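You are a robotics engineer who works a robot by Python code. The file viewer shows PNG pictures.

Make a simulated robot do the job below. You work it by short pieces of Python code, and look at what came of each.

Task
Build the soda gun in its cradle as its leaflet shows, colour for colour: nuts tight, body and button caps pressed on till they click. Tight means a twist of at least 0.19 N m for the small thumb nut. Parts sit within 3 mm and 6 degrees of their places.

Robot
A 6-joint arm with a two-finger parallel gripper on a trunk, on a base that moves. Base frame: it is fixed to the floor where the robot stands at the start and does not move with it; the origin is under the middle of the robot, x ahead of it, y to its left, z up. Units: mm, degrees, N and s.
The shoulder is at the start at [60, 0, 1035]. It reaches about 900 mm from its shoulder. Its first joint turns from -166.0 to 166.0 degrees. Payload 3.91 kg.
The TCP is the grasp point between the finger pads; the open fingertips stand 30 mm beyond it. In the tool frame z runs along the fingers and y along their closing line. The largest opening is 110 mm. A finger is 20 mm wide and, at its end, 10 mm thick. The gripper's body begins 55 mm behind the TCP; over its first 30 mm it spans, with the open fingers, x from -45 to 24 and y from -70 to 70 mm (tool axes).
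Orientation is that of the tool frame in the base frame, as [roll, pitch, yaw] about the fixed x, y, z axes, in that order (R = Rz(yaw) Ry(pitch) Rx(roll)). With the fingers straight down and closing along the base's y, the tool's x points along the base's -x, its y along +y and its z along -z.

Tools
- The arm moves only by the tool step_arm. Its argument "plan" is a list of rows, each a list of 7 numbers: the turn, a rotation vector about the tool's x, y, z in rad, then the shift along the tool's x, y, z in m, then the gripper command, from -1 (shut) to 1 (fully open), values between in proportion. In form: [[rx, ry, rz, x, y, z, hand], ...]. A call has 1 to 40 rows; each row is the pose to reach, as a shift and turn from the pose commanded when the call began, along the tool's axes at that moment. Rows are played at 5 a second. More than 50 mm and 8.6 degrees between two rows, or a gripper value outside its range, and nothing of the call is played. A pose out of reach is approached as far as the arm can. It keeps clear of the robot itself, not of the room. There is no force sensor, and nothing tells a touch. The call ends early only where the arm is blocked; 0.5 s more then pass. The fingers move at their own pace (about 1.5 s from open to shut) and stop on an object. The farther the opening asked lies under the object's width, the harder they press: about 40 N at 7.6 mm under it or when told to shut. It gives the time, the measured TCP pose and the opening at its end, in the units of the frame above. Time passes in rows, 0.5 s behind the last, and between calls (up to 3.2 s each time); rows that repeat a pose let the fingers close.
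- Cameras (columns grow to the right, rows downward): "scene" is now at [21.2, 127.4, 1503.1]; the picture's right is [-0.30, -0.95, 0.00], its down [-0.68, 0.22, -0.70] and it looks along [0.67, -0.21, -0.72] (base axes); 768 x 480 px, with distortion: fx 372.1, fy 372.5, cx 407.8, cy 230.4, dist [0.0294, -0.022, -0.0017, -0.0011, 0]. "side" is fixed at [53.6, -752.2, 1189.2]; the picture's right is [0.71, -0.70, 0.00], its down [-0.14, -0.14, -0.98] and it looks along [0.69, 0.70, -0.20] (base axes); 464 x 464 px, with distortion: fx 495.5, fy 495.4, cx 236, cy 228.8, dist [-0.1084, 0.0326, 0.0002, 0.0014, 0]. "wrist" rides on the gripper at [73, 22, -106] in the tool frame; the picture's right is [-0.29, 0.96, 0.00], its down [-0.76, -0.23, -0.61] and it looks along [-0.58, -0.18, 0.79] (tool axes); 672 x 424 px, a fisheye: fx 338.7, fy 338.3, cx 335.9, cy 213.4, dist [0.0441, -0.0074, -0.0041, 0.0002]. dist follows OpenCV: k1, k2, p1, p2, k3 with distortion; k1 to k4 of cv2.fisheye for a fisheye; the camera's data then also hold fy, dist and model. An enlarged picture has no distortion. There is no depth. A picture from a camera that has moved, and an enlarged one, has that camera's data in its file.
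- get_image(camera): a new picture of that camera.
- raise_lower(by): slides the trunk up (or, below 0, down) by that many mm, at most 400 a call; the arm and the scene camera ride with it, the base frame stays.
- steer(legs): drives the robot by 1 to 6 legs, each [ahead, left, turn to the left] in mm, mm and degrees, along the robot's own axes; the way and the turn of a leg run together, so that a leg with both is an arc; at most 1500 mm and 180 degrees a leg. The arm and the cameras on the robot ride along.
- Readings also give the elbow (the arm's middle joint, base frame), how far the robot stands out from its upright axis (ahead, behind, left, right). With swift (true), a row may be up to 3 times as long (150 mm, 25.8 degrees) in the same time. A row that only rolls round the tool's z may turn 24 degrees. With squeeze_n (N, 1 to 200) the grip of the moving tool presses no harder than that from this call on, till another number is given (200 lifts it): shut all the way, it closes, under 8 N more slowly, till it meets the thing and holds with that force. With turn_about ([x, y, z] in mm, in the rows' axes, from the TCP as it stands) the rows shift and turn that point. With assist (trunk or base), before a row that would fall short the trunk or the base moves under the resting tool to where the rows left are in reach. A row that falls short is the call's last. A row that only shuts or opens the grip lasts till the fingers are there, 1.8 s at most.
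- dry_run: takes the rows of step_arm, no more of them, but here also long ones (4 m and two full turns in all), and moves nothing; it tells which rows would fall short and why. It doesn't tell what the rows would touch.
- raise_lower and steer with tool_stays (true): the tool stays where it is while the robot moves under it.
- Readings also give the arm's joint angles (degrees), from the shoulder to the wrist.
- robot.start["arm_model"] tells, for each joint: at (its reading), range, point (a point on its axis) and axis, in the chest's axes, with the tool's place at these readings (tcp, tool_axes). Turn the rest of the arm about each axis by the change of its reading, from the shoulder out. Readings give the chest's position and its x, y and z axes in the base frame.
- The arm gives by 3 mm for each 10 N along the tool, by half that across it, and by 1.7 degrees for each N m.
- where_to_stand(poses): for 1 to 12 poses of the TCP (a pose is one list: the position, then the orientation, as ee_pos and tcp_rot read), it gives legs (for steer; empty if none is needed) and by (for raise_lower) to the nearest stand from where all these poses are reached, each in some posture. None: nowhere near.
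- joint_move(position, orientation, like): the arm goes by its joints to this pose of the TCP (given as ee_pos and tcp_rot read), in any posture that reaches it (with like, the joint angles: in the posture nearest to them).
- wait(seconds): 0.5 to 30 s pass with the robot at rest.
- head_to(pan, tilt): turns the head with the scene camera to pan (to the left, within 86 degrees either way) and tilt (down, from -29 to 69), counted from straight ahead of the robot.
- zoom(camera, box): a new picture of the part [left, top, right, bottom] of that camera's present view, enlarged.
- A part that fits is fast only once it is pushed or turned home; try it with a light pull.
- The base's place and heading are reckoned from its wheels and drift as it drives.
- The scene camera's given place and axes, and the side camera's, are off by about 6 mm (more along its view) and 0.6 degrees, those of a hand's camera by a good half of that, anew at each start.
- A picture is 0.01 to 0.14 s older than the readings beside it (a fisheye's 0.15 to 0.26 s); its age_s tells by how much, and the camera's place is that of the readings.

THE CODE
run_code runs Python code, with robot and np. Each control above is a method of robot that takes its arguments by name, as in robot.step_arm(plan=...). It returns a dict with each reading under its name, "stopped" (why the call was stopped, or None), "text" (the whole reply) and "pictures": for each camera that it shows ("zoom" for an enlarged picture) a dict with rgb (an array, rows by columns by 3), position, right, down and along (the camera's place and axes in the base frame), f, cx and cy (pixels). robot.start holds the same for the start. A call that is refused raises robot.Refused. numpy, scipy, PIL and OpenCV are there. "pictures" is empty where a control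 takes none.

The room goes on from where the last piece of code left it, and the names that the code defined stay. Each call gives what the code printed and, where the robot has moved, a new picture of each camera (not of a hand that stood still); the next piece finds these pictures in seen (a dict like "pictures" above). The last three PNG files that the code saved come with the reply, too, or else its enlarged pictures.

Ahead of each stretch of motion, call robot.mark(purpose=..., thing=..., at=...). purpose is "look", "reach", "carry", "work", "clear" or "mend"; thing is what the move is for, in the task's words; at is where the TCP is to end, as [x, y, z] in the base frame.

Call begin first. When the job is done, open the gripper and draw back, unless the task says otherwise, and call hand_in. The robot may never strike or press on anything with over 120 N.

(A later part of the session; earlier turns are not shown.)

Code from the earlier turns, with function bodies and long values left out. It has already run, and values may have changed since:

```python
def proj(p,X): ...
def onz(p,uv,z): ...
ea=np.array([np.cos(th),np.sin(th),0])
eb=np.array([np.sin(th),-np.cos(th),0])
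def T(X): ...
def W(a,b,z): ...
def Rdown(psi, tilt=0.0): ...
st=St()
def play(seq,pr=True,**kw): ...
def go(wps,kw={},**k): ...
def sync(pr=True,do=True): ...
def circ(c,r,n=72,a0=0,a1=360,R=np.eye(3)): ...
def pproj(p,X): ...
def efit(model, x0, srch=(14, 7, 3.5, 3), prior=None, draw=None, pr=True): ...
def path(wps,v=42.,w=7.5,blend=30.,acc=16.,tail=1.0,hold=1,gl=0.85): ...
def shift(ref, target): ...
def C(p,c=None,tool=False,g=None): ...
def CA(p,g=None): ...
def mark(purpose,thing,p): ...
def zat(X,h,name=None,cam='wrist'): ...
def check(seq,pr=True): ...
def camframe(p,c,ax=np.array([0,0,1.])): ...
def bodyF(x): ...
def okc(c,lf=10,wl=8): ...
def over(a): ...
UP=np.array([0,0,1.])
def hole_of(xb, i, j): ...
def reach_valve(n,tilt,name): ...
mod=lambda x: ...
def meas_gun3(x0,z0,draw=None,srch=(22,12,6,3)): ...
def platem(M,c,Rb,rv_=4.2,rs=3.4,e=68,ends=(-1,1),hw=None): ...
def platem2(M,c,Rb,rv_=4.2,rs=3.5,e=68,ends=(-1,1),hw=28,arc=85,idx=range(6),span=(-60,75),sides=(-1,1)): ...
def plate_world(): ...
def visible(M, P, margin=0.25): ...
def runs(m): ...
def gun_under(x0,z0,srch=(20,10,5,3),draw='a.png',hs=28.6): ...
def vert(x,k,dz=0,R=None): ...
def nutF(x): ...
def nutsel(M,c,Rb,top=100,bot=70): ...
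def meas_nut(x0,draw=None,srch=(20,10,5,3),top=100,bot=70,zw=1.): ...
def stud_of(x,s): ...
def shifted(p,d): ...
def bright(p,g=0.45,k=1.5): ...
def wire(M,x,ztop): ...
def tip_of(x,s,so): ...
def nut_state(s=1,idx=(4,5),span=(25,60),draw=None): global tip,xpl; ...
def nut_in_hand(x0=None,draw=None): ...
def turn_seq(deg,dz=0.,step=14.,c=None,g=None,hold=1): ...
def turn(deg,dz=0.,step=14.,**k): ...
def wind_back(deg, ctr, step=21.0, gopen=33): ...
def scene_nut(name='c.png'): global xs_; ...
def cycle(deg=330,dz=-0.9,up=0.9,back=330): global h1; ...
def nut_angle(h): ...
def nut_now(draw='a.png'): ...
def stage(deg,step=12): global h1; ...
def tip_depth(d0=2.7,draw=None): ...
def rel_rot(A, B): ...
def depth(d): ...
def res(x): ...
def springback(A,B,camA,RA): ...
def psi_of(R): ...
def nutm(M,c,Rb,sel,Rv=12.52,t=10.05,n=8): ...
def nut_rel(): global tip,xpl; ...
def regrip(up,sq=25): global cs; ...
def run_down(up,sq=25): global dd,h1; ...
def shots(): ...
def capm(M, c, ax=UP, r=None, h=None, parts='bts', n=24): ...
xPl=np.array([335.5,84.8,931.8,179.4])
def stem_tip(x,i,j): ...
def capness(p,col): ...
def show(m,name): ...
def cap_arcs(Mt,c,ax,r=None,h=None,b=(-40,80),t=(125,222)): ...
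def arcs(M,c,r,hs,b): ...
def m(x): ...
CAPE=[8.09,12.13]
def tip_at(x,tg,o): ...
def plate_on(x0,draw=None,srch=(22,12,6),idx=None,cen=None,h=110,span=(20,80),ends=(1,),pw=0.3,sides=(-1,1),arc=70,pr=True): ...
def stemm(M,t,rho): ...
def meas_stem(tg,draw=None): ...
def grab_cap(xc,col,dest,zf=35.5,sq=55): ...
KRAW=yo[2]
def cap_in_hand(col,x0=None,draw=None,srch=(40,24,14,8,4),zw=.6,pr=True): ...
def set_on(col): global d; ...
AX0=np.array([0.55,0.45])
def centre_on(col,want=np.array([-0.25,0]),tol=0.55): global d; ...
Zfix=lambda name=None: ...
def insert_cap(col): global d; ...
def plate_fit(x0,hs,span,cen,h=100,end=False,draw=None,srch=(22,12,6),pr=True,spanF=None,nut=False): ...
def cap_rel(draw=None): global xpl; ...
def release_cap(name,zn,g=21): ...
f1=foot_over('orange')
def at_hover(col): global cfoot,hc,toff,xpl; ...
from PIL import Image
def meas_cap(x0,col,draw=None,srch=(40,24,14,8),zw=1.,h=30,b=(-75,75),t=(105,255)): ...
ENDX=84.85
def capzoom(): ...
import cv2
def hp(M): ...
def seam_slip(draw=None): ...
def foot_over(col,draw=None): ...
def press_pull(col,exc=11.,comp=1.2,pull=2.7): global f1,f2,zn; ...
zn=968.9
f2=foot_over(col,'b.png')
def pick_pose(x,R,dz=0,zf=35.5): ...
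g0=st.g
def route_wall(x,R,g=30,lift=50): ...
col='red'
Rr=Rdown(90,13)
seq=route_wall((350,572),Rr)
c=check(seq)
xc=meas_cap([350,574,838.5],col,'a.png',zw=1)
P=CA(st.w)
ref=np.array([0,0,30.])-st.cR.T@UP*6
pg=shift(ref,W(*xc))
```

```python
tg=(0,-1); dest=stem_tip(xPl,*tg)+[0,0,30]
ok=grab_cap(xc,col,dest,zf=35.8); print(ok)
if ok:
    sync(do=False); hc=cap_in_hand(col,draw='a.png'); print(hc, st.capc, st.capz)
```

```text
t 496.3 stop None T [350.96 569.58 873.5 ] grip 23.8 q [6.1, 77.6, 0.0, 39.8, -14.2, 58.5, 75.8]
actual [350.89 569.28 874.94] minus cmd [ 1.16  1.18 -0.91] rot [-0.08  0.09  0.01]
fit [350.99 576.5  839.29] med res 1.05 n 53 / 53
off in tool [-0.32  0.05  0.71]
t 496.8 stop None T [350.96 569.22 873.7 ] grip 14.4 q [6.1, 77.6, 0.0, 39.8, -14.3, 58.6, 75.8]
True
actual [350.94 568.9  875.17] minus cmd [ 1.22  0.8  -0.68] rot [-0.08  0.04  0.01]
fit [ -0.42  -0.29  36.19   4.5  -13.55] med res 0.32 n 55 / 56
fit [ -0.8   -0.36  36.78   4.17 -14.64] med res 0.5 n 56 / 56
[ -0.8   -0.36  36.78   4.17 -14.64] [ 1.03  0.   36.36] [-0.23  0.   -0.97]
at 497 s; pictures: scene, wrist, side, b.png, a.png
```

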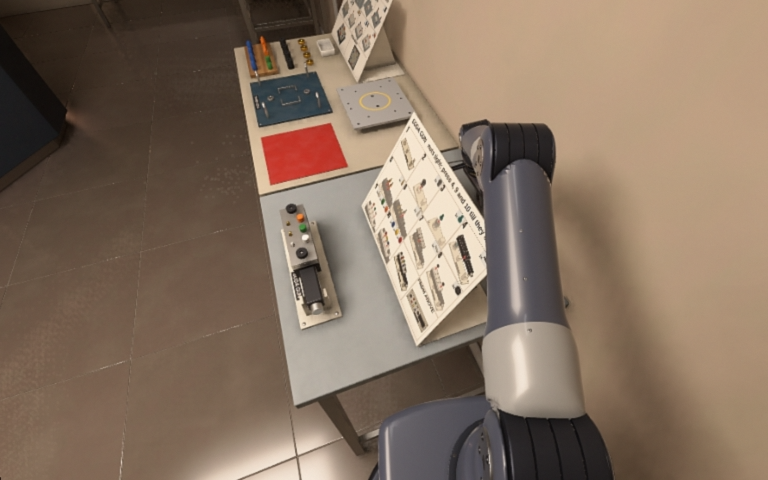

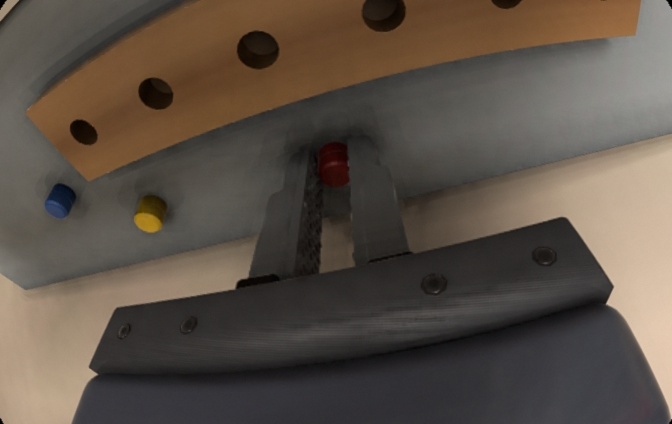

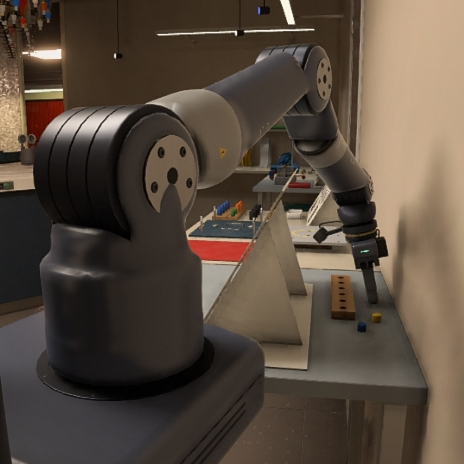

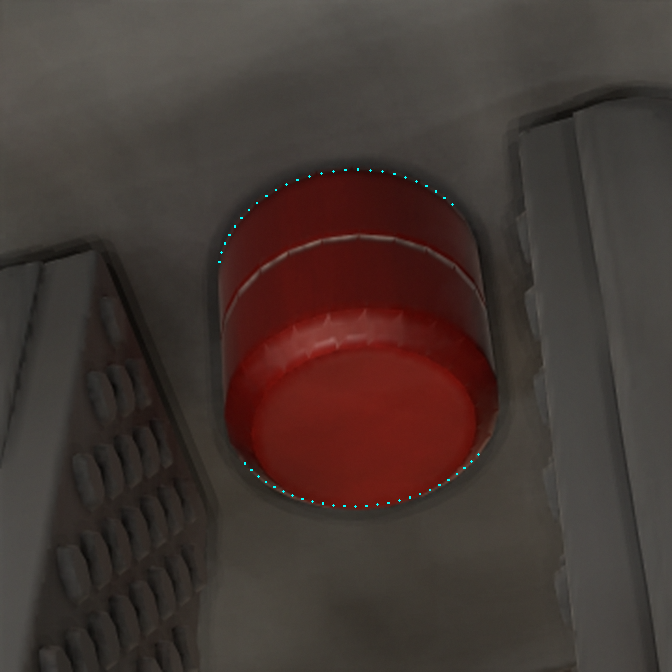

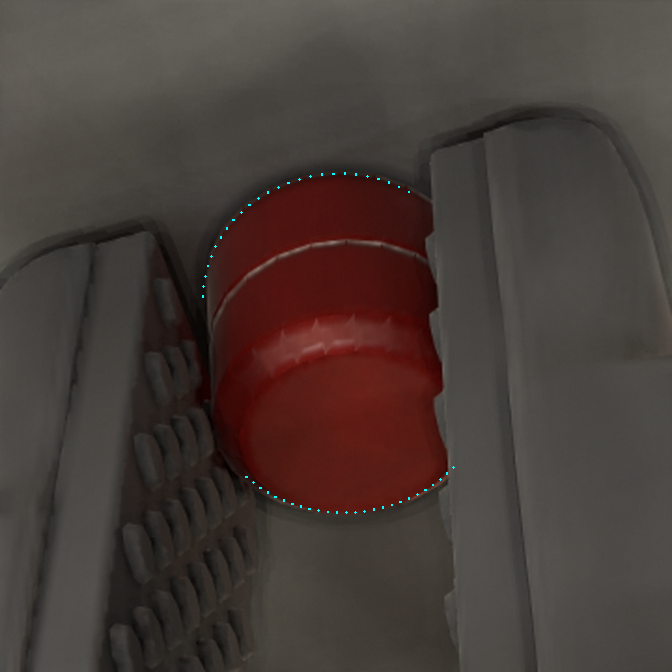

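```python
Mr=C(zat(st.ap+st.aR@(st.capc+st.capz*6),30),tool=True); Mt=capness(Mr,col); up=st.capz
for z in (34.5,35.5,36.5,37.5):
    for M_,k in ((Mt,1),(Mr,KRAW)):
        x0=st.capc+(z-st.capc[2])*np.array([-.5,-.155,1])
        m=lambda y:cap_arcs(M_,np.r_[y,z],up,CAPE[0]*k,CAPE[1]*k,b=(-45,75))[:1]
        print(z,end=' '); y=efit(m,x0[:2],srch=(10,6,4,3))
show(m(y),'a.png')
```

```text
34.5 fit [1.43 0.62] med res 0.89 n 26 / 26
34.5 fit [1.35 0.46] med res 0.73 n 25 / 26
35.5 fit [0.93 0.29] med res 1.05 n 26 / 26
35.5 fit [0.9  0.28] med res 0.79 n 26 / 26
36.5 fit [0.5  0.25] med res 0.81 n 26 / 26
36.5 fit [0.44 0.12] med res 0.76 n 26 / 26
37.5 fit [0.04 0.06] med res 0.78 n 26 / 26
37.5 fit [-0.02 -0.01] med res 0.67 n 26 / 26
at 497 s; pictures: a.png
```

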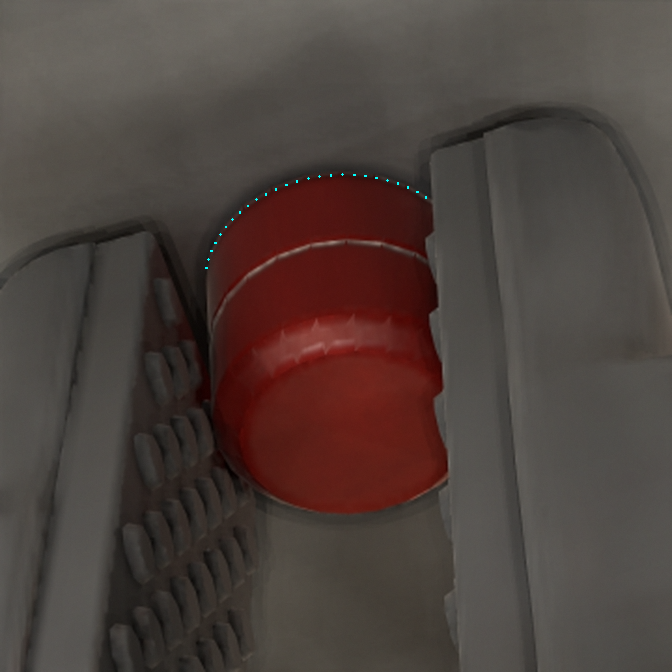

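```python
r=robot.zoom(camera='side',box=[352,278,392,318]); Z=r['pictures']['zoom']; Image.fromarray(Z['rgb']).resize((928,928),Image.BICUBIC).save('a.png'); print({k:v for k,v in Z.items() if k!='rgb'},Z['rgb'].shape)
```

```text
{'position': array([  53.6, -752.2, 1189.2]), 'right': array([ 0.71, -0.7 ,  0.  ]), 'down': array([-0.14, -0.14, -0.98]), 'along': array([ 0.69,  0.7 , -0.2 ]), 'f': 5571.9, 'cx': -1312.3, 'cy': -554.6, 'age_s': 0.084} (464, 464, 3)
at 497 s; pictures: a.png
```

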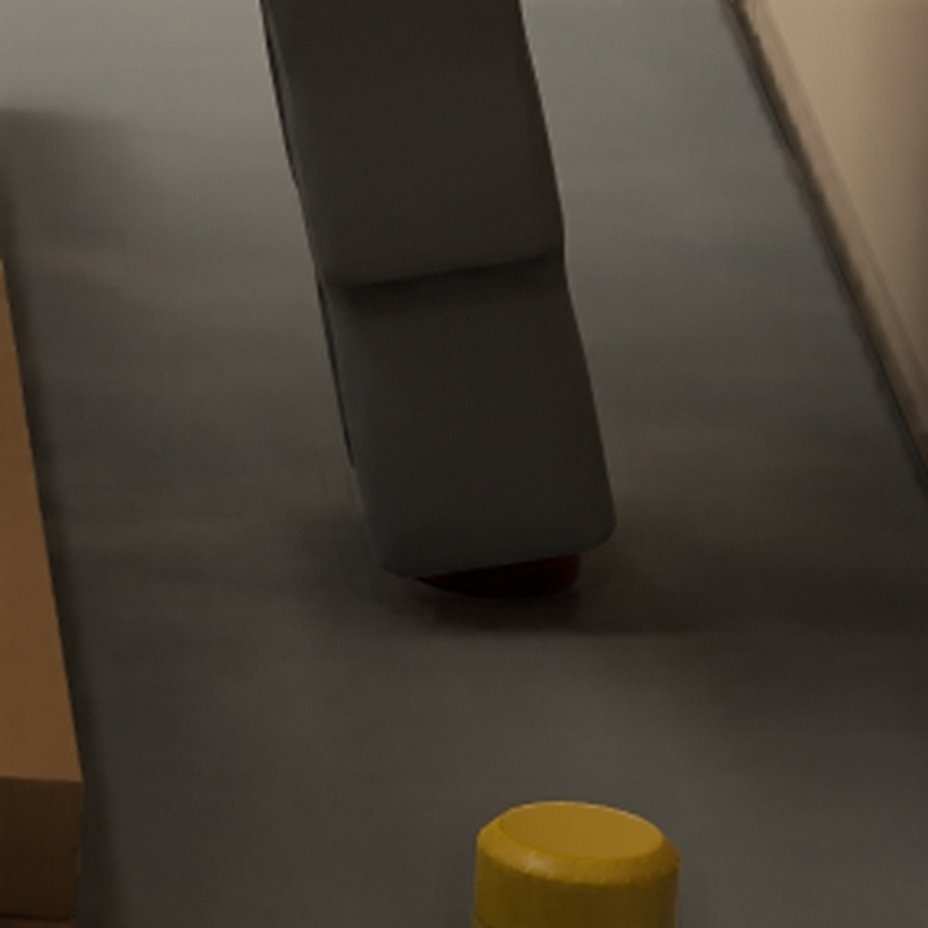

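```python
S=CA(zat(st.ap+st.aR@np.array([0,0,22.]),40,cam='side'))
tw=lambda X:st.ap+np.atleast_2d(X)@st.aR.T
print('view dir in tool',st.aR.T@(st.ap-S['position'])/np.linalg.norm(st.ap-S['position']), np.linalg.norm(st.ap-S['position']))
sg=np.sign((st.aR.T@(S['position']-st.ap))[1]); print(sg)
im=np.clip((S['rgb']/255.)**0.6*330,0,255).astype(np.uint8); im=cv2.resize(im,None,fx=2,fy=2,interpolation=cv2.INTER_CUBIC)
def dr(P,c,off=(0,0)):
    for u in pproj(S,tw(P)): cv2.circle(im,(int(round((u[0]+off[0])*2+.5)),int(round((u[1]+off[1])*2+.5))),1,c,-1)
zz=np.linspace(10,31.8,20); 
dr(np.c_[0*zz+10,0*zz+sg*17.2,zz],(0,255,0)); dr(np.c_[0*zz-10,0*zz+sg*17.2,zz],(0,255,0)); xx=np.linspace(-10,10,20); dr(np.c_[xx,0*xx+sg*17.2,0*xx+31.8],(0,255,0))
F=np.c_[np.cross([0,1,0],up),[0,1,0],up]
dr(circ(np.array([.45,-.2,36.5]),8,40,R=F),(0,255,255))
Image.fromarray(im).save('a.png')
```

```text
view dir in tool [-0.03  0.95  0.32] 1044.7591785082107
-1.0
at 497 s; pictures: a.png
```

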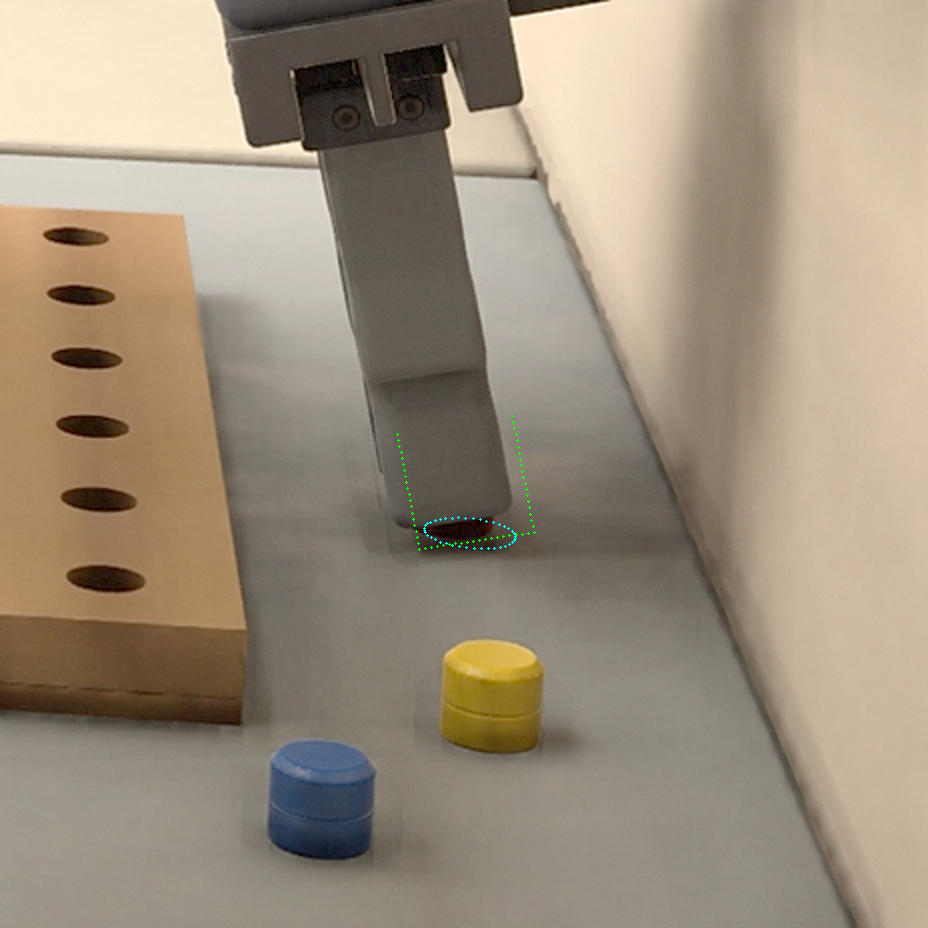

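```python
hc=np.array([0.47,-0.1,36.4,0,0]); st.capc=hc[:3].copy(); Rp=Rdown(0,13)
def route_from_wall(p,R):
    t=T(p); cur=T(st.cp); tl=np.degrees(np.arccos(-R[2,2]))
    return path([(W(cur[0],cur[1],1085),None,None),(W((over(cur[0])+cur[0])/2,cur[1]-25,1200),Rdown(90,tl),None),(W(over(cur[0]),400,1235),Rdown(55,tl),None),(W(over(t[0]),200,1160),Rdown(10,tl),None),(p+[0,0,55],R,None),(p,R,None)],hold=2)
ph=stem_tip(xPl,*tg)+[0,0,20]-Rp@st.capc; print(T(ph))
seq=route_from_wall(ph,Rp); c=check(seq); assert okc(c)
play(seq); sync(do=False)
Mref=capzoom(); Image.fromarray(Mref['rgb']).save('a.png')
show([(CA(zat(hole_of(xPl,1,0)+ea*10,110)),circ(hole_of(xPl,0,-1),4.4,20),0)],'b.png')
```

```text
[359.61  69.37 995.67]
rows 31 leaf (27, 'hand', 0) wall 16 max joint step 5.4 ik err 0.0 min|q5| 55.0 min q3 36.0 end [-37.  60.   0.  53.  -6.  55.  25.]
t 503.1 stop None T [357.34  71.16 993.6 ] grip 14.4 q [-36.9, 60.0, 0.0, 53.6, -5.6, 54.3, 24.7]
actual [359.16  69.53 993.48] minus cmd [-0.46  0.17 -2.19] rot [ 0.24 -0.1  -0.09]
at 503 s; pictures: scene, wrist, side, a.png, b.png
```

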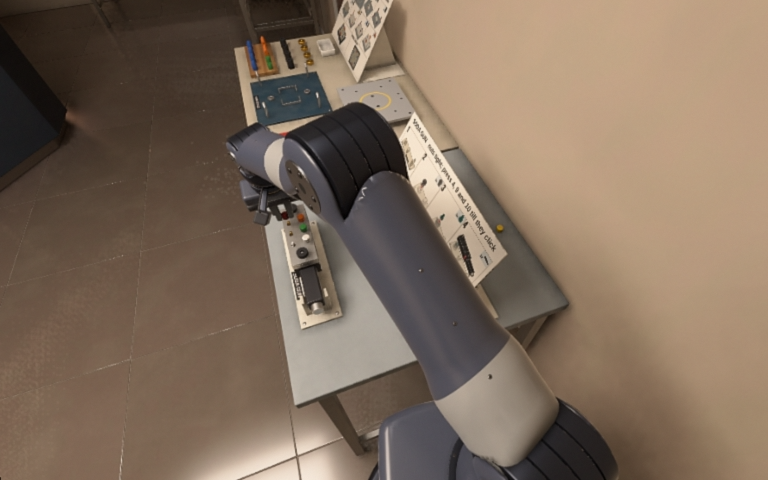

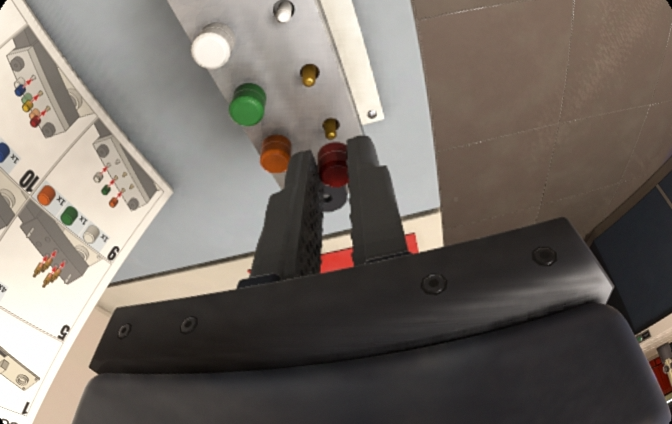

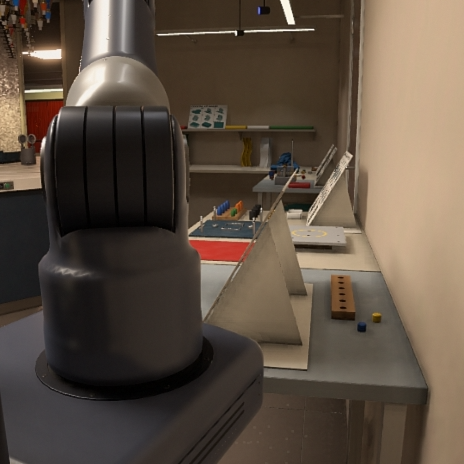

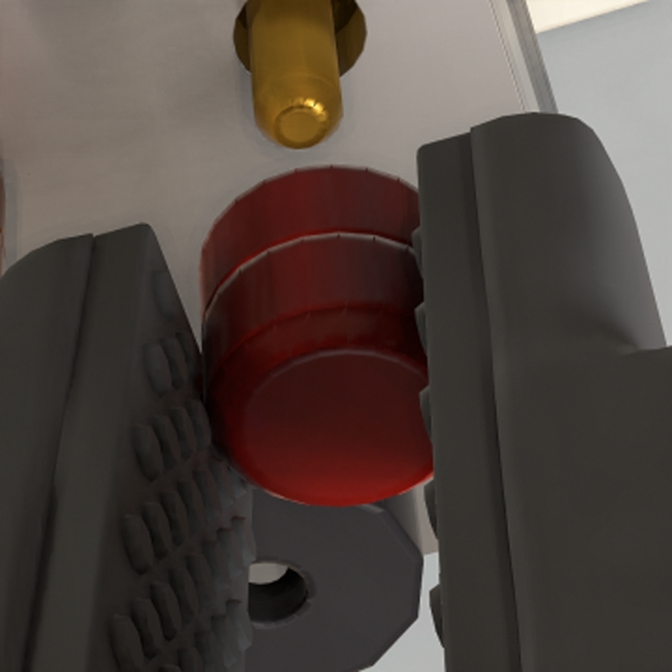

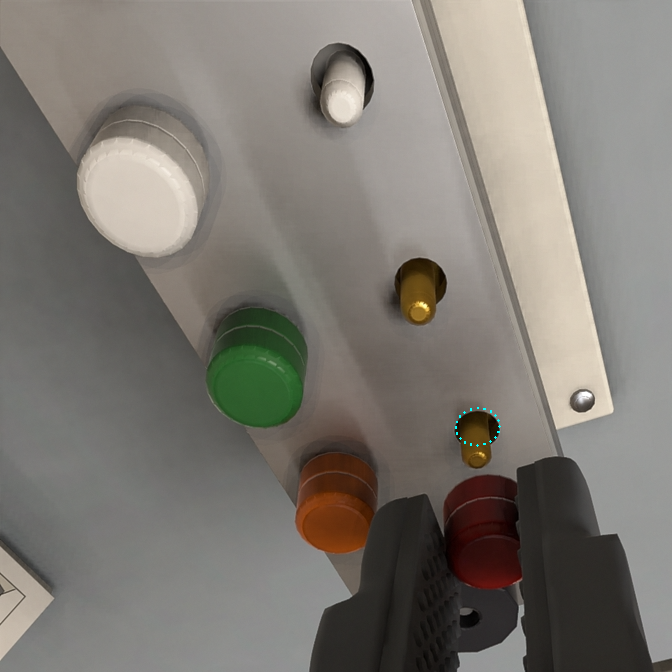

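```python
xpl=plate_fit(xPl,hs=[(0,-1),(2,-1),(1,-1)],span=(-25,38),spanF=(-25,32),cen=3,h=105,draw='b.png')
PF=dict(hs=[(2,-1),(1,-1)],span=(-25,38),spanF=(-18,32),cen=3,h=105)
plate_fit(xPl,**PF)
toff=meas_stem(tg,'c.png'); print(toff); cfoot=hc[:3].copy()
print('foot-tip',T(st.ap+st.aR@cfoot)-T(tip_at(xpl,tg,toff)))
# seated caps as a check of the outline model at this view angle
for cc,ij in (('orange',(0,1)),('green',(1,1))):
    H=hole_of(xpl,*ij); x=meas_cap(T(H)+[.5,.5,1.8],cc,zw=.01,srch=(20,12,6)); print(cc,x-T(H))
Mr=C(zat(st.ap+st.aR@(st.capc+st.capz*6),30),tool=True); m=lambda y:cap_arcs(Mr,np.r_[y,36.4],st.capz,CAPE[0]*KRAW,CAPE[1]*KRAW,b=(-55,55))[:1]; y=efit(m,hc[:2],srch=(10,6,4,3)); show(m(y),'a.png')
```

```text
fit [336.17  85.32 931.6  179.06] med res 0.32 n 134 / 142
fit [336.18  85.31 931.53 179.  ] med res 0.28 n 114 / 122
fit [0.86 0.85] med res 0.43 n 32 / 32
[0.86 0.85 8.38]
foot-tip [-1.96 -1.15 17.92]
fit [368.31  99.77 936.06] med res 0.46 n 50 / 53
orange [-0.1  -0.02  4.47]
fit [337.43 101.   933.95] med res 0.56 n 53 / 53
green [1.02 0.68 2.35]
fit [0.54 0.01] med res 0.53 n 25 / 26
at 503 s; pictures: b.png, c.png, a.png
```

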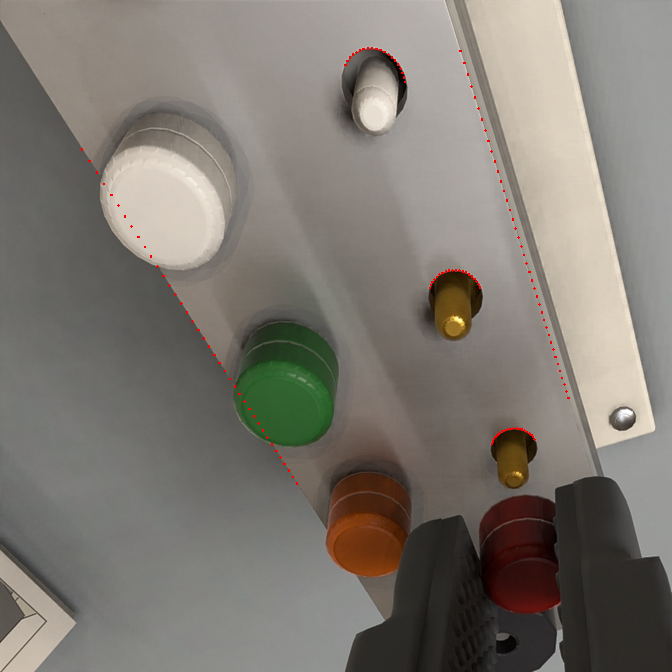

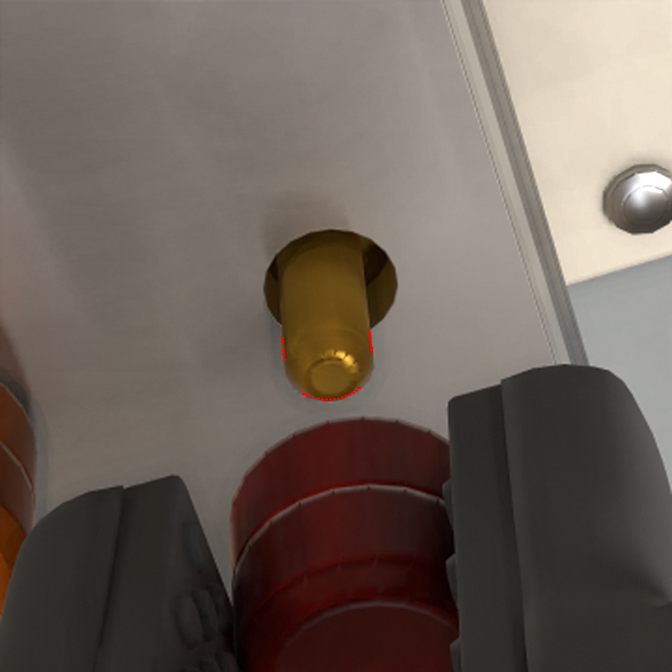

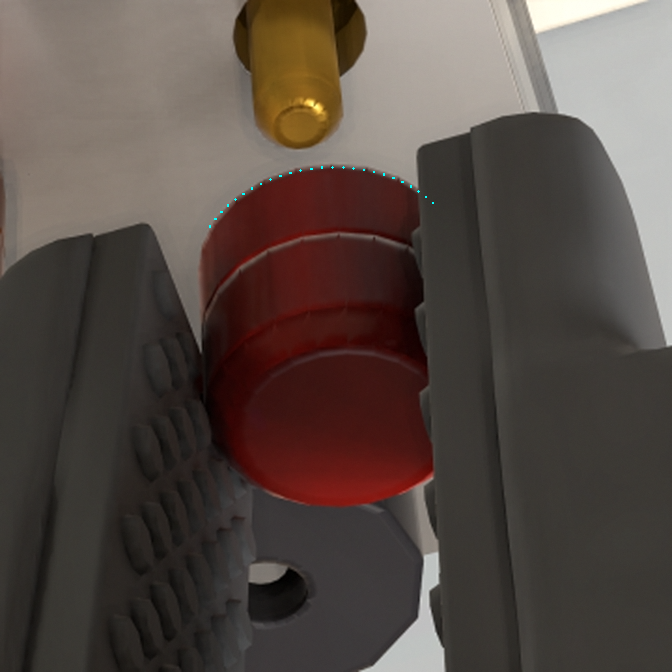

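```python
def foot_over(col,draw=None):
    d=cap_rel(); slip,dx,q=seam_slip(draw); f=d[2]+toff[2]+slip
    print('cap foot over plate',round(f,2),'slip in pads',round(slip,2),'match',round(q,2),dx,'plate z - hand offset',round(xpl[2]-(st.ap-st.cp)[2],1)); return f
def seam_slip(draw=None):
    M=capzoom(); e=np.cross([0,1,0],st.capz); e*=8*np.sign(e[0])
    u=proj(Mref,hc[:3]+st.capz*5.5+e); u2=proj(Mref,hc[:3]+st.capz*6.5+e); k=(u2-u)[1]
    x0,y0=int(u[0])-65,int(u[1])-42; t=hp(Mref)[y0:y0+115,x0:x0+145]; S=55
    r=cv2.matchTemplate(hp(M)[y0-S:y0+115+S,x0-15:x0+160],t,cv2.TM_CCOEFF_NORMED); j,i=np.unravel_index(r.argmax(),r.shape)
    dy=j-S+(0.5*(r[j-1,i]-r[j+1,i])/(r[j-1,i]-2*r[j,i]+r[j+1,i]) if 0<j<r.shape[0]-1 else 0)
    if draw: Image.fromarray(M['rgb']).save(draw)
    return dy/k,i-15,r.max()
print(seam_slip())
ok=set_on(col); print(ok); d=cap_rel('c.png'); print(T(st.cp))
```

```text
(np.float64(-0.0004591880823707781), np.int64(0), np.float32(0.99841684))
t 504.4 stop None T [361.44  72.96 979.7 ] grip 14.4 q [-36.6, 61.5, 0.0, 53.5, -5.7, 52.9, 24.6]
actual [362.32  72.72 978.79] minus cmd [ 0.75  2.2  -1.57] rot [ 0.29 -0.03 -0.01]
fit [336.81  85.27 932.75 178.08] med res 0.94 n 106 / 122
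foot-tip [0.88 2.59 2.08]
t 505.3 stop None T [360.37  70.79 979.1 ] grip 14.4 q [-36.8, 61.6, 0.0, 53.3, -5.7, 53.0, 24.8]
actual [361.55  69.71 979.46] minus cmd [ 0.68  1.27 -0.61] rot [ 0.23 -0.06 -0.1 ]
fit [336.29  84.42 933.8  177.89] med res 0.75 n 93 / 122
foot-tip [0.66 0.58 1.7 ]
t 506.2 stop None T [360.18  69.45 975.3 ] grip 14.4 q [-36.9, 62.1, 0.0, 53.4, -5.8, 52.4, 24.9]
actual [359.56  69.24 973.94] minus cmd [-0.8   1.23 -0.43] rot [ 0.28 -0.18 -0.09]
fit [334.51  84.03 933.04 177.72] med res 0.71 n 88 / 122
foot-tip [ 0.44  0.56 -3.07]
cap foot over plate 5.3 slip in pads -0.0 match 0.9 1 plate z - hand offset 933.5
actual [359.56  69.24 973.94] minus cmd [-0.8   1.23 -0.43] rot [ 0.28 -0.18 -0.09]
fit [334.47  84.03 933.14 177.75] med res 0.81 n 91 / 122
foot-tip [ 0.46  0.54 -3.18]
True
actual [359.56  69.24 973.94] minus cmd [-0.8   1.23 -0.43] rot [ 0.28 -0.18 -0.09]
fit [334.47  84.02 933.17 177.74] med res 0.88 n 89 / 122
foot-tip [ 0.47  0.56 -3.21]
[360.37  68.   974.37]
at 506 s; pictures: scene, wrist, side, b.png, c.png
```

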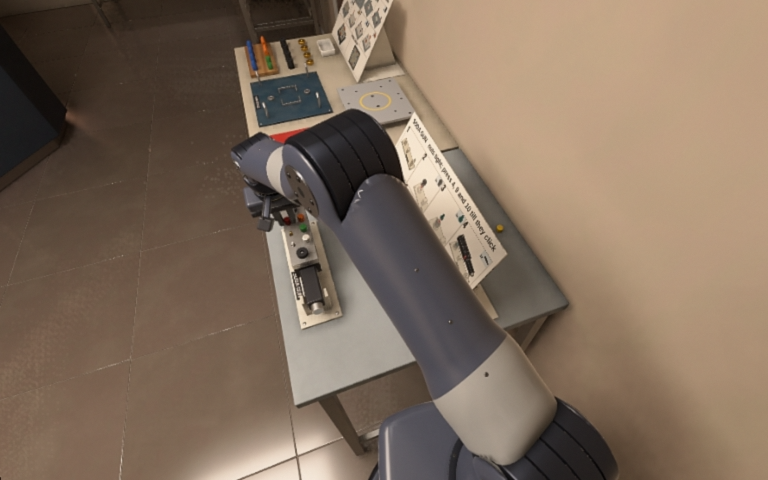

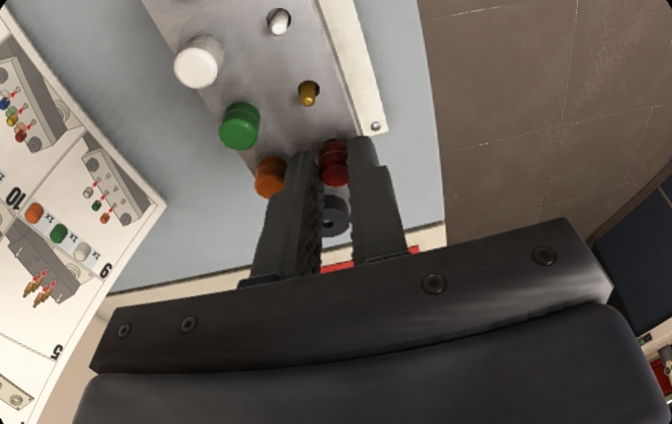

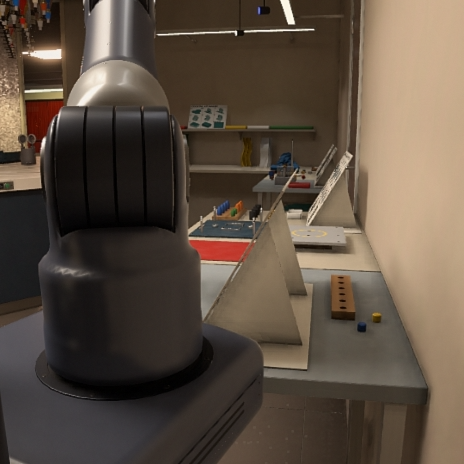

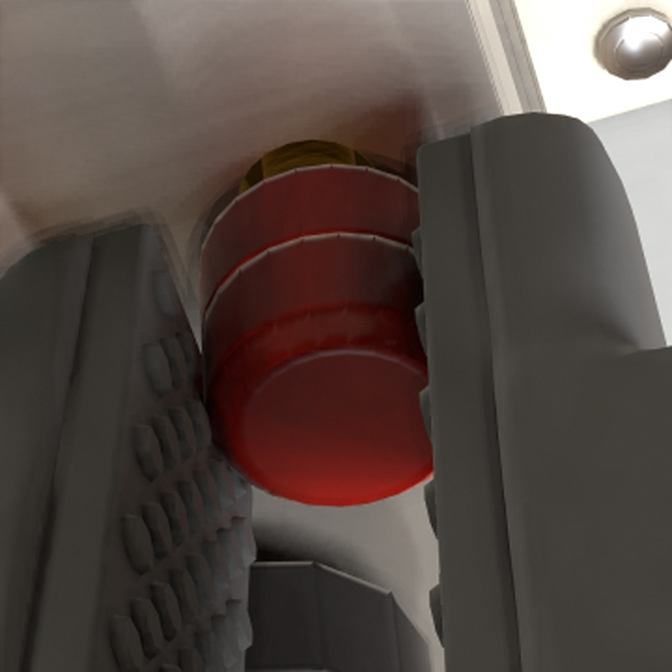

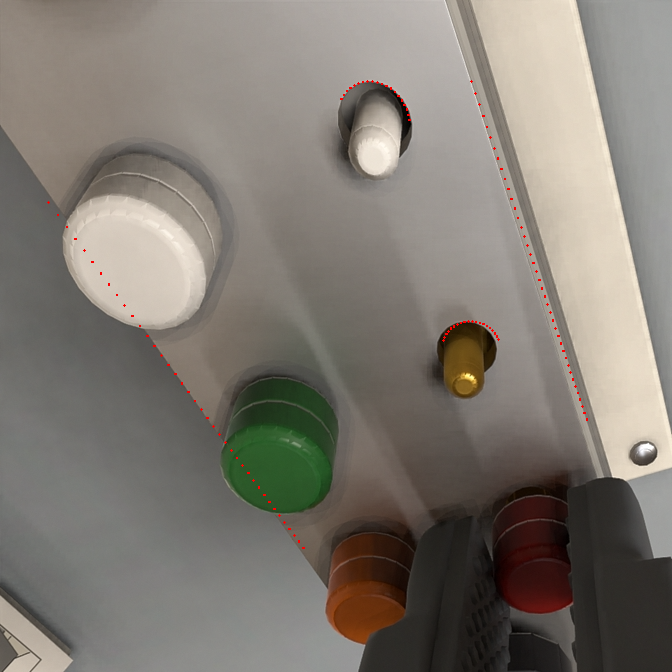

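```python
plate_fit_old=plate_fit
def plate_fit(x0,hs,rear,cen,h=100,end=False,front=None,draw=None,srch=(24,12,6),pr=True):
    x0=np.array(x0[:4],float); x0[3]=179.05; c,Rb=bodyF(x0); M=CA(zat(c+Rb[:,0]*cen,h))
    sr=np.concatenate([np.arange(lo,hi,1.) for lo,hi in rear])
    def m(x,fr=True):
        c,Rb=bodyF(x); yb=Rb[:,1]*np.sign(Rb[:,1]@eb); o=[]
        for ij in hs:
            hh=hole_of(x,*ij); F,_=camframe(M,hh); o.append((M,circ(hh,4.4,24,-85,85,F),0))
        if end: o.append((M,c+Rb[:,0]*ENDX+np.linspace(-25,25,30)[:,None]*yb,0))
        for lo,hi in rear: o.append((M,c+yb*27.96+np.arange(lo,hi,.8)[:,None]*Rb[:,0],0))
        if front and fr: o.append((M,c-yb*27.96+np.linspace(*front,30)[:,None]*Rb[:,0],0))
        return o
    y=efit(lambda y:m([y[0],y[1],x0[2]+y[2],x0[3]],False),[x0[0],x0[1],0],srch=srch,prior=lambda y:[y[2]*4],pr=False)
    x=efit(lambda x:m(x,False),[y[0],y[1],x0[2]+y[2],x0[3]],srch=(6,4,3),prior=lambda x:[(x[2]-x0[2])*.3,(x[3]-179.05)*4],pr=False)
    return efit(m,x,srch=(2.5,2.5),draw=draw,prior=lambda x:[(x[2]-x0[2])*.3,(x[3]-179.05)*4],pr=pr)
PF=dict(hs=[(2,-1),(1,-1)],rear=[(-24,-15),(1,17),(36,48)],cen=8,h=108)
xpl=np.array([334.5,84.8,932,179.05]); d=cap_rel('c.png'); print(d[:2]+toff[:2]-AX0)
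```

```text
actual [359.56  69.24 973.94] minus cmd [-0.8   1.23 -0.43] rot [ 0.28 -0.18 -0.09]
fit [334.49  84.96 931.83 179.16] med res 0.15 n 95 / 97
foot-tip [ 0.05 -1.17 -1.86]
[ 0.37 -0.77]
at 506 s; pictures: c.png
```

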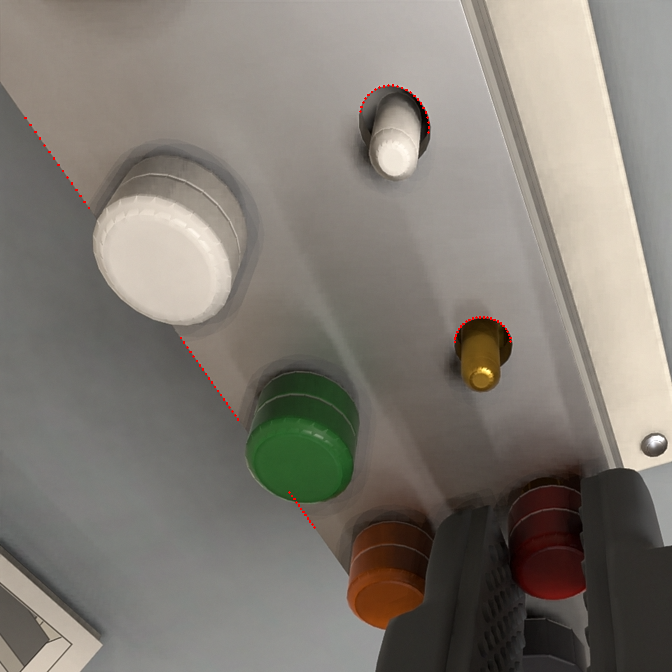

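```python
go([(st.cp-0.35*ea+0.75*eb-[0,0,0.2],None,None),(st.cp-0.35*ea+0.75*eb-[0,0,2.2],None,None)],v=2,blend=.3,hold=2); f=foot_over(col,'b.png'); d=cap_rel(); print(d[:2]+toff[:2]-AX0,T(st.cp))
```

```text
t 507.1 stop None T [361.09  71.15 971.7 ] grip 14.4 q [-36.8, 62.1, 0.0, 53.7, -5.9, 52.1, 25.0]
actual [360.34  70.45 970.95] minus cmd [ 0.32  1.69 -1.22] rot [ 0.05  0.01 -0.06]
fit [335.88  85.46 931.07 179.16] med res 0.13 n 95 / 97
foot-tip [-0.44 -0.31 -4.07]
cap foot over plate 4.31 slip in pads -0.0 match 0.87 1 plate z - hand offset 932.3
actual [360.34  70.45 970.95] minus cmd [ 0.32  1.69 -1.22] rot [ 0.05  0.01 -0.06]
fit [335.88  85.46 931.07 179.16] med res 0.13 n 95 / 97
foot-tip [-0.44 -0.31 -4.07]
[-0.13  0.09] [360.02  68.75 972.17]
at 507 s; pictures: scene, wrist, side, b.png
```

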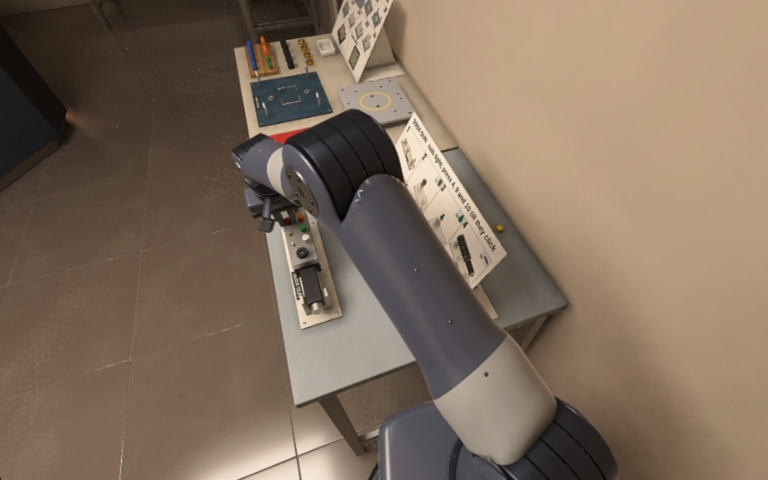

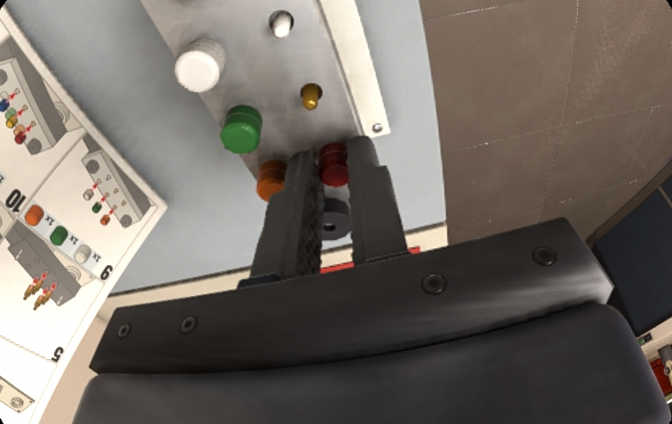

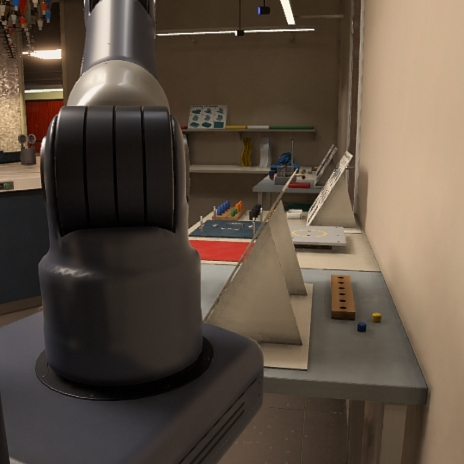

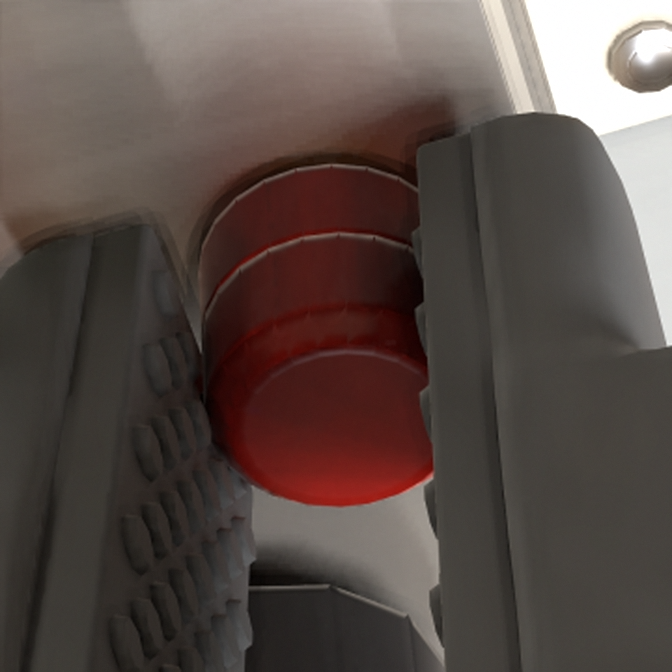

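```python
def press_pull(col,exc=11.,comp=1.2,pull=2.9):
    global zn,f1,f2
    z0=st.cp[2]-d[2]   # commanded height at which the free cap's foot is level with the stem's tip
    zn=z0-6.55; p0=st.cp.copy(); p0[2]=zn; p=p0-comp*ea-[0,0,exc]; mark('work',col+' cap',p0)
    go([(p0,None,None),(p,None,None)],v=3,blend=.3,hold=1); f1=foot_over(col,'a.png'); za=st.ap[2]
    if f1>3.1 or f1<0.3: print('ODD DEPTH'); return False
    d1=T(st.ap+st.aR@cfoot)-T(tip_at(xpl,tg,toff)); zn=z0+d1[2]; p0[2]=zn
    go([(p0,None,None),(p0+[0,0,pull],None,None)],v=6,blend=.3,hold=3); f2=foot_over(col,'b.png')
    print('zn',zn,'rose by',round(f2-f1,2),'of',pull,'hand by reading',round(st.ap[2]-za,2)); return f2-f1<1.7
ok=press_pull(col,comp=0.8); print(ok)
```

```text
t 508.6 stop None T [360.38  68.98 971.  ] grip 14.4 q [-37.0, 62.3, 0.0, 54.0, -6.4, 51.0, 25.6]
actual [360.64  69.71 970.8 ] minus cmd [ 1.43  0.96 12.11] rot [ 0.26  0.88 -0.12]
fit [336.44  85.06 931.52 179.13] med res 0.16 n 94 / 97
foot-tip [-0.15 -0.77 -4.55]
cap foot over plate 3.99 slip in pads 0.15 match 0.91 1 plate z - hand offset 919.4
ODD DEPTH
False
at 509 s; pictures: scene, wrist, side, a.png
```

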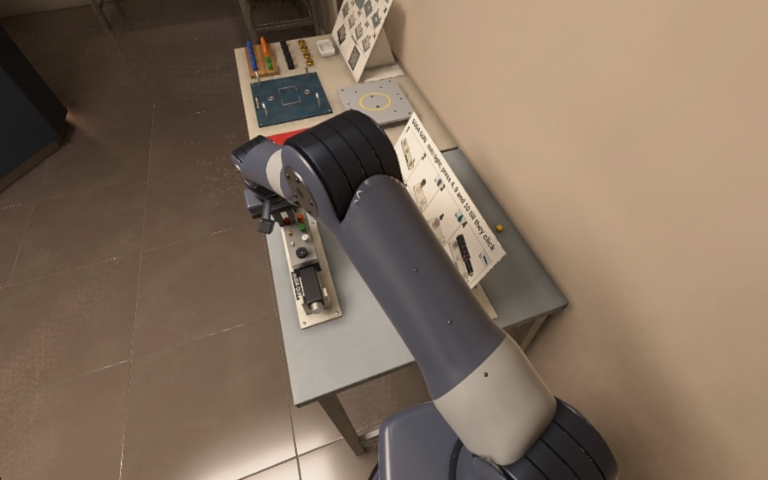

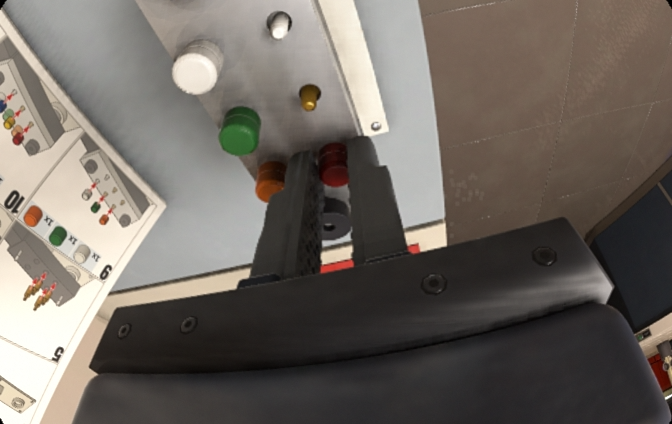

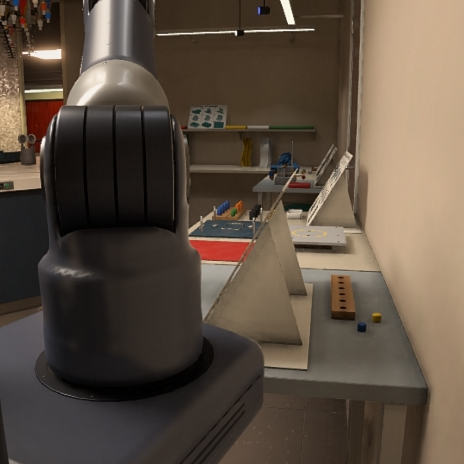

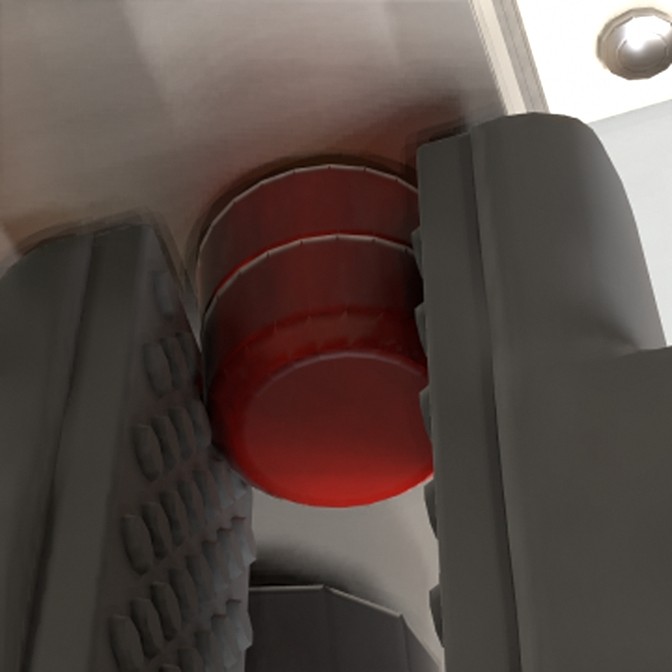

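```python
def foot_on_axis(ij,draw=None,b=(-55,55),f0=3.):
    H=hole_of(xpl,*ij)+AX0[0]*ea+AX0[1]*eb; M=CA(zat(H+[0,0,8],30))
    F,_=camframe(M,H); lat=F[:,1]
    m=lambda y:cap_arcs(M,H+lat*y[0]+[0,0,y[1]],UP,CAPE[0]*KRAW,CAPE[1]*KRAW,b=b)[:1]
    y=efit(m,[0,f0],srch=(16,8,4,3),pr=False)
    m2=lambda y:cap_arcs(M,H+lat*y[0]+[0,0,y[1]],UP,CAPE[0]*KRAW,CAPE[1]*KRAW,b=b)[1:]
    y2=efit(m2,y,srch=(16,8,4,3),pr=False)
    v=np.array(M['position'])-H; print(ij,'foot arc',y,'top arc',y2,'view angle',round(np.degrees(np.arccos(v[2]/np.linalg.norm(v))),1))
    if draw: show(m(y)+m2(y2),draw)
foot_on_axis((0,1),'a.png'); foot_on_axis((1,1),'b.png'); foot_on_axis((2,1)); foot_on_axis((0,-1),'c.png',f0=4)
```

```text
(0, 1) foot arc [-0.24  3.24] top arc [-0.88  3.73] view angle 43.5
(1, 1) foot arc [-0.    3.46] top arc [-0.31  3.  ] view angle 35.8
(2, 1) foot arc [0.02 3.79] top arc [0.02 3.47] view angle 28.2
(0, -1) foot arc [-0.49  3.43] top arc [-0.67  3.53] view angle 40.7
at 509 s; pictures: a.png, b.png, c.png
```

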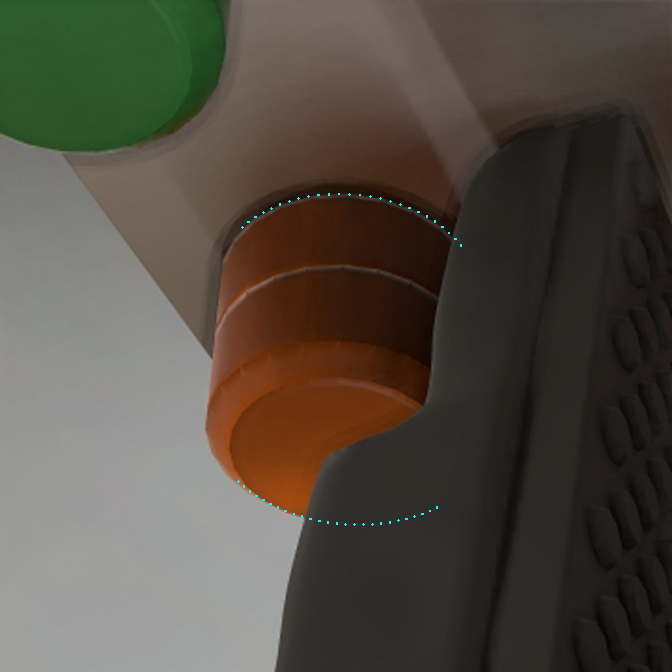

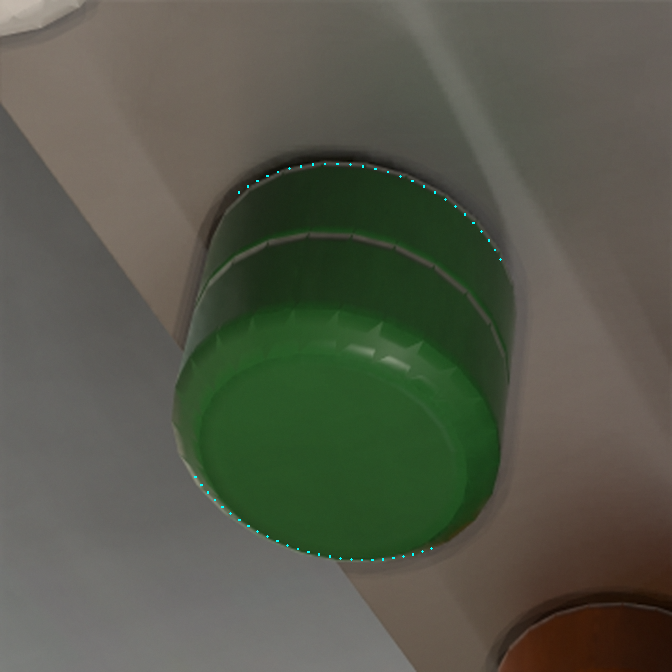

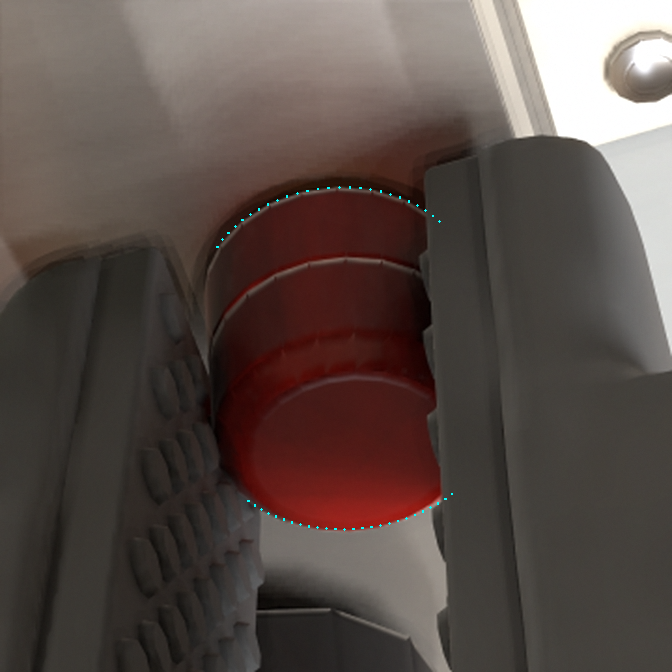

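```python
za=st.ap[2]; zn=971.65; p0=st.cp+0.8*ea; p0[2]=zn
go([(p0,None,None),(p0+[0,0,3.0],None,None)],v=6,blend=.3,hold=3); f2=foot_over(col,'b.png')
print('rose by',round(f2-f1,2),'hand by reading',round(st.ap[2]-za,2), T(st.cp))
```

```text
t 510.1 stop None T [359.96  69.06 971.6 ] grip 14.3 q [-36.9, 62.0, 0.0, 53.6, -5.8, 52.2, 24.9]
actual [358.48  68.69 972.52] minus cmd [-1.54 -0.07 -2.13] rot [ 0.21 -0.15 -0.09]
fit [333.53  84.17 932.07 179.08] med res 0.15 n 95 / 97
foot-tip [-0.03 -0.84 -3.52]
cap foot over plate 5.14 slip in pads 0.28 match 0.92 1 plate z - hand offset 934.2
rose by 1.15 hand by reading 1.72 [360.02  68.75 974.65]
at 510 s; pictures: scene, wrist, side, b.png
```

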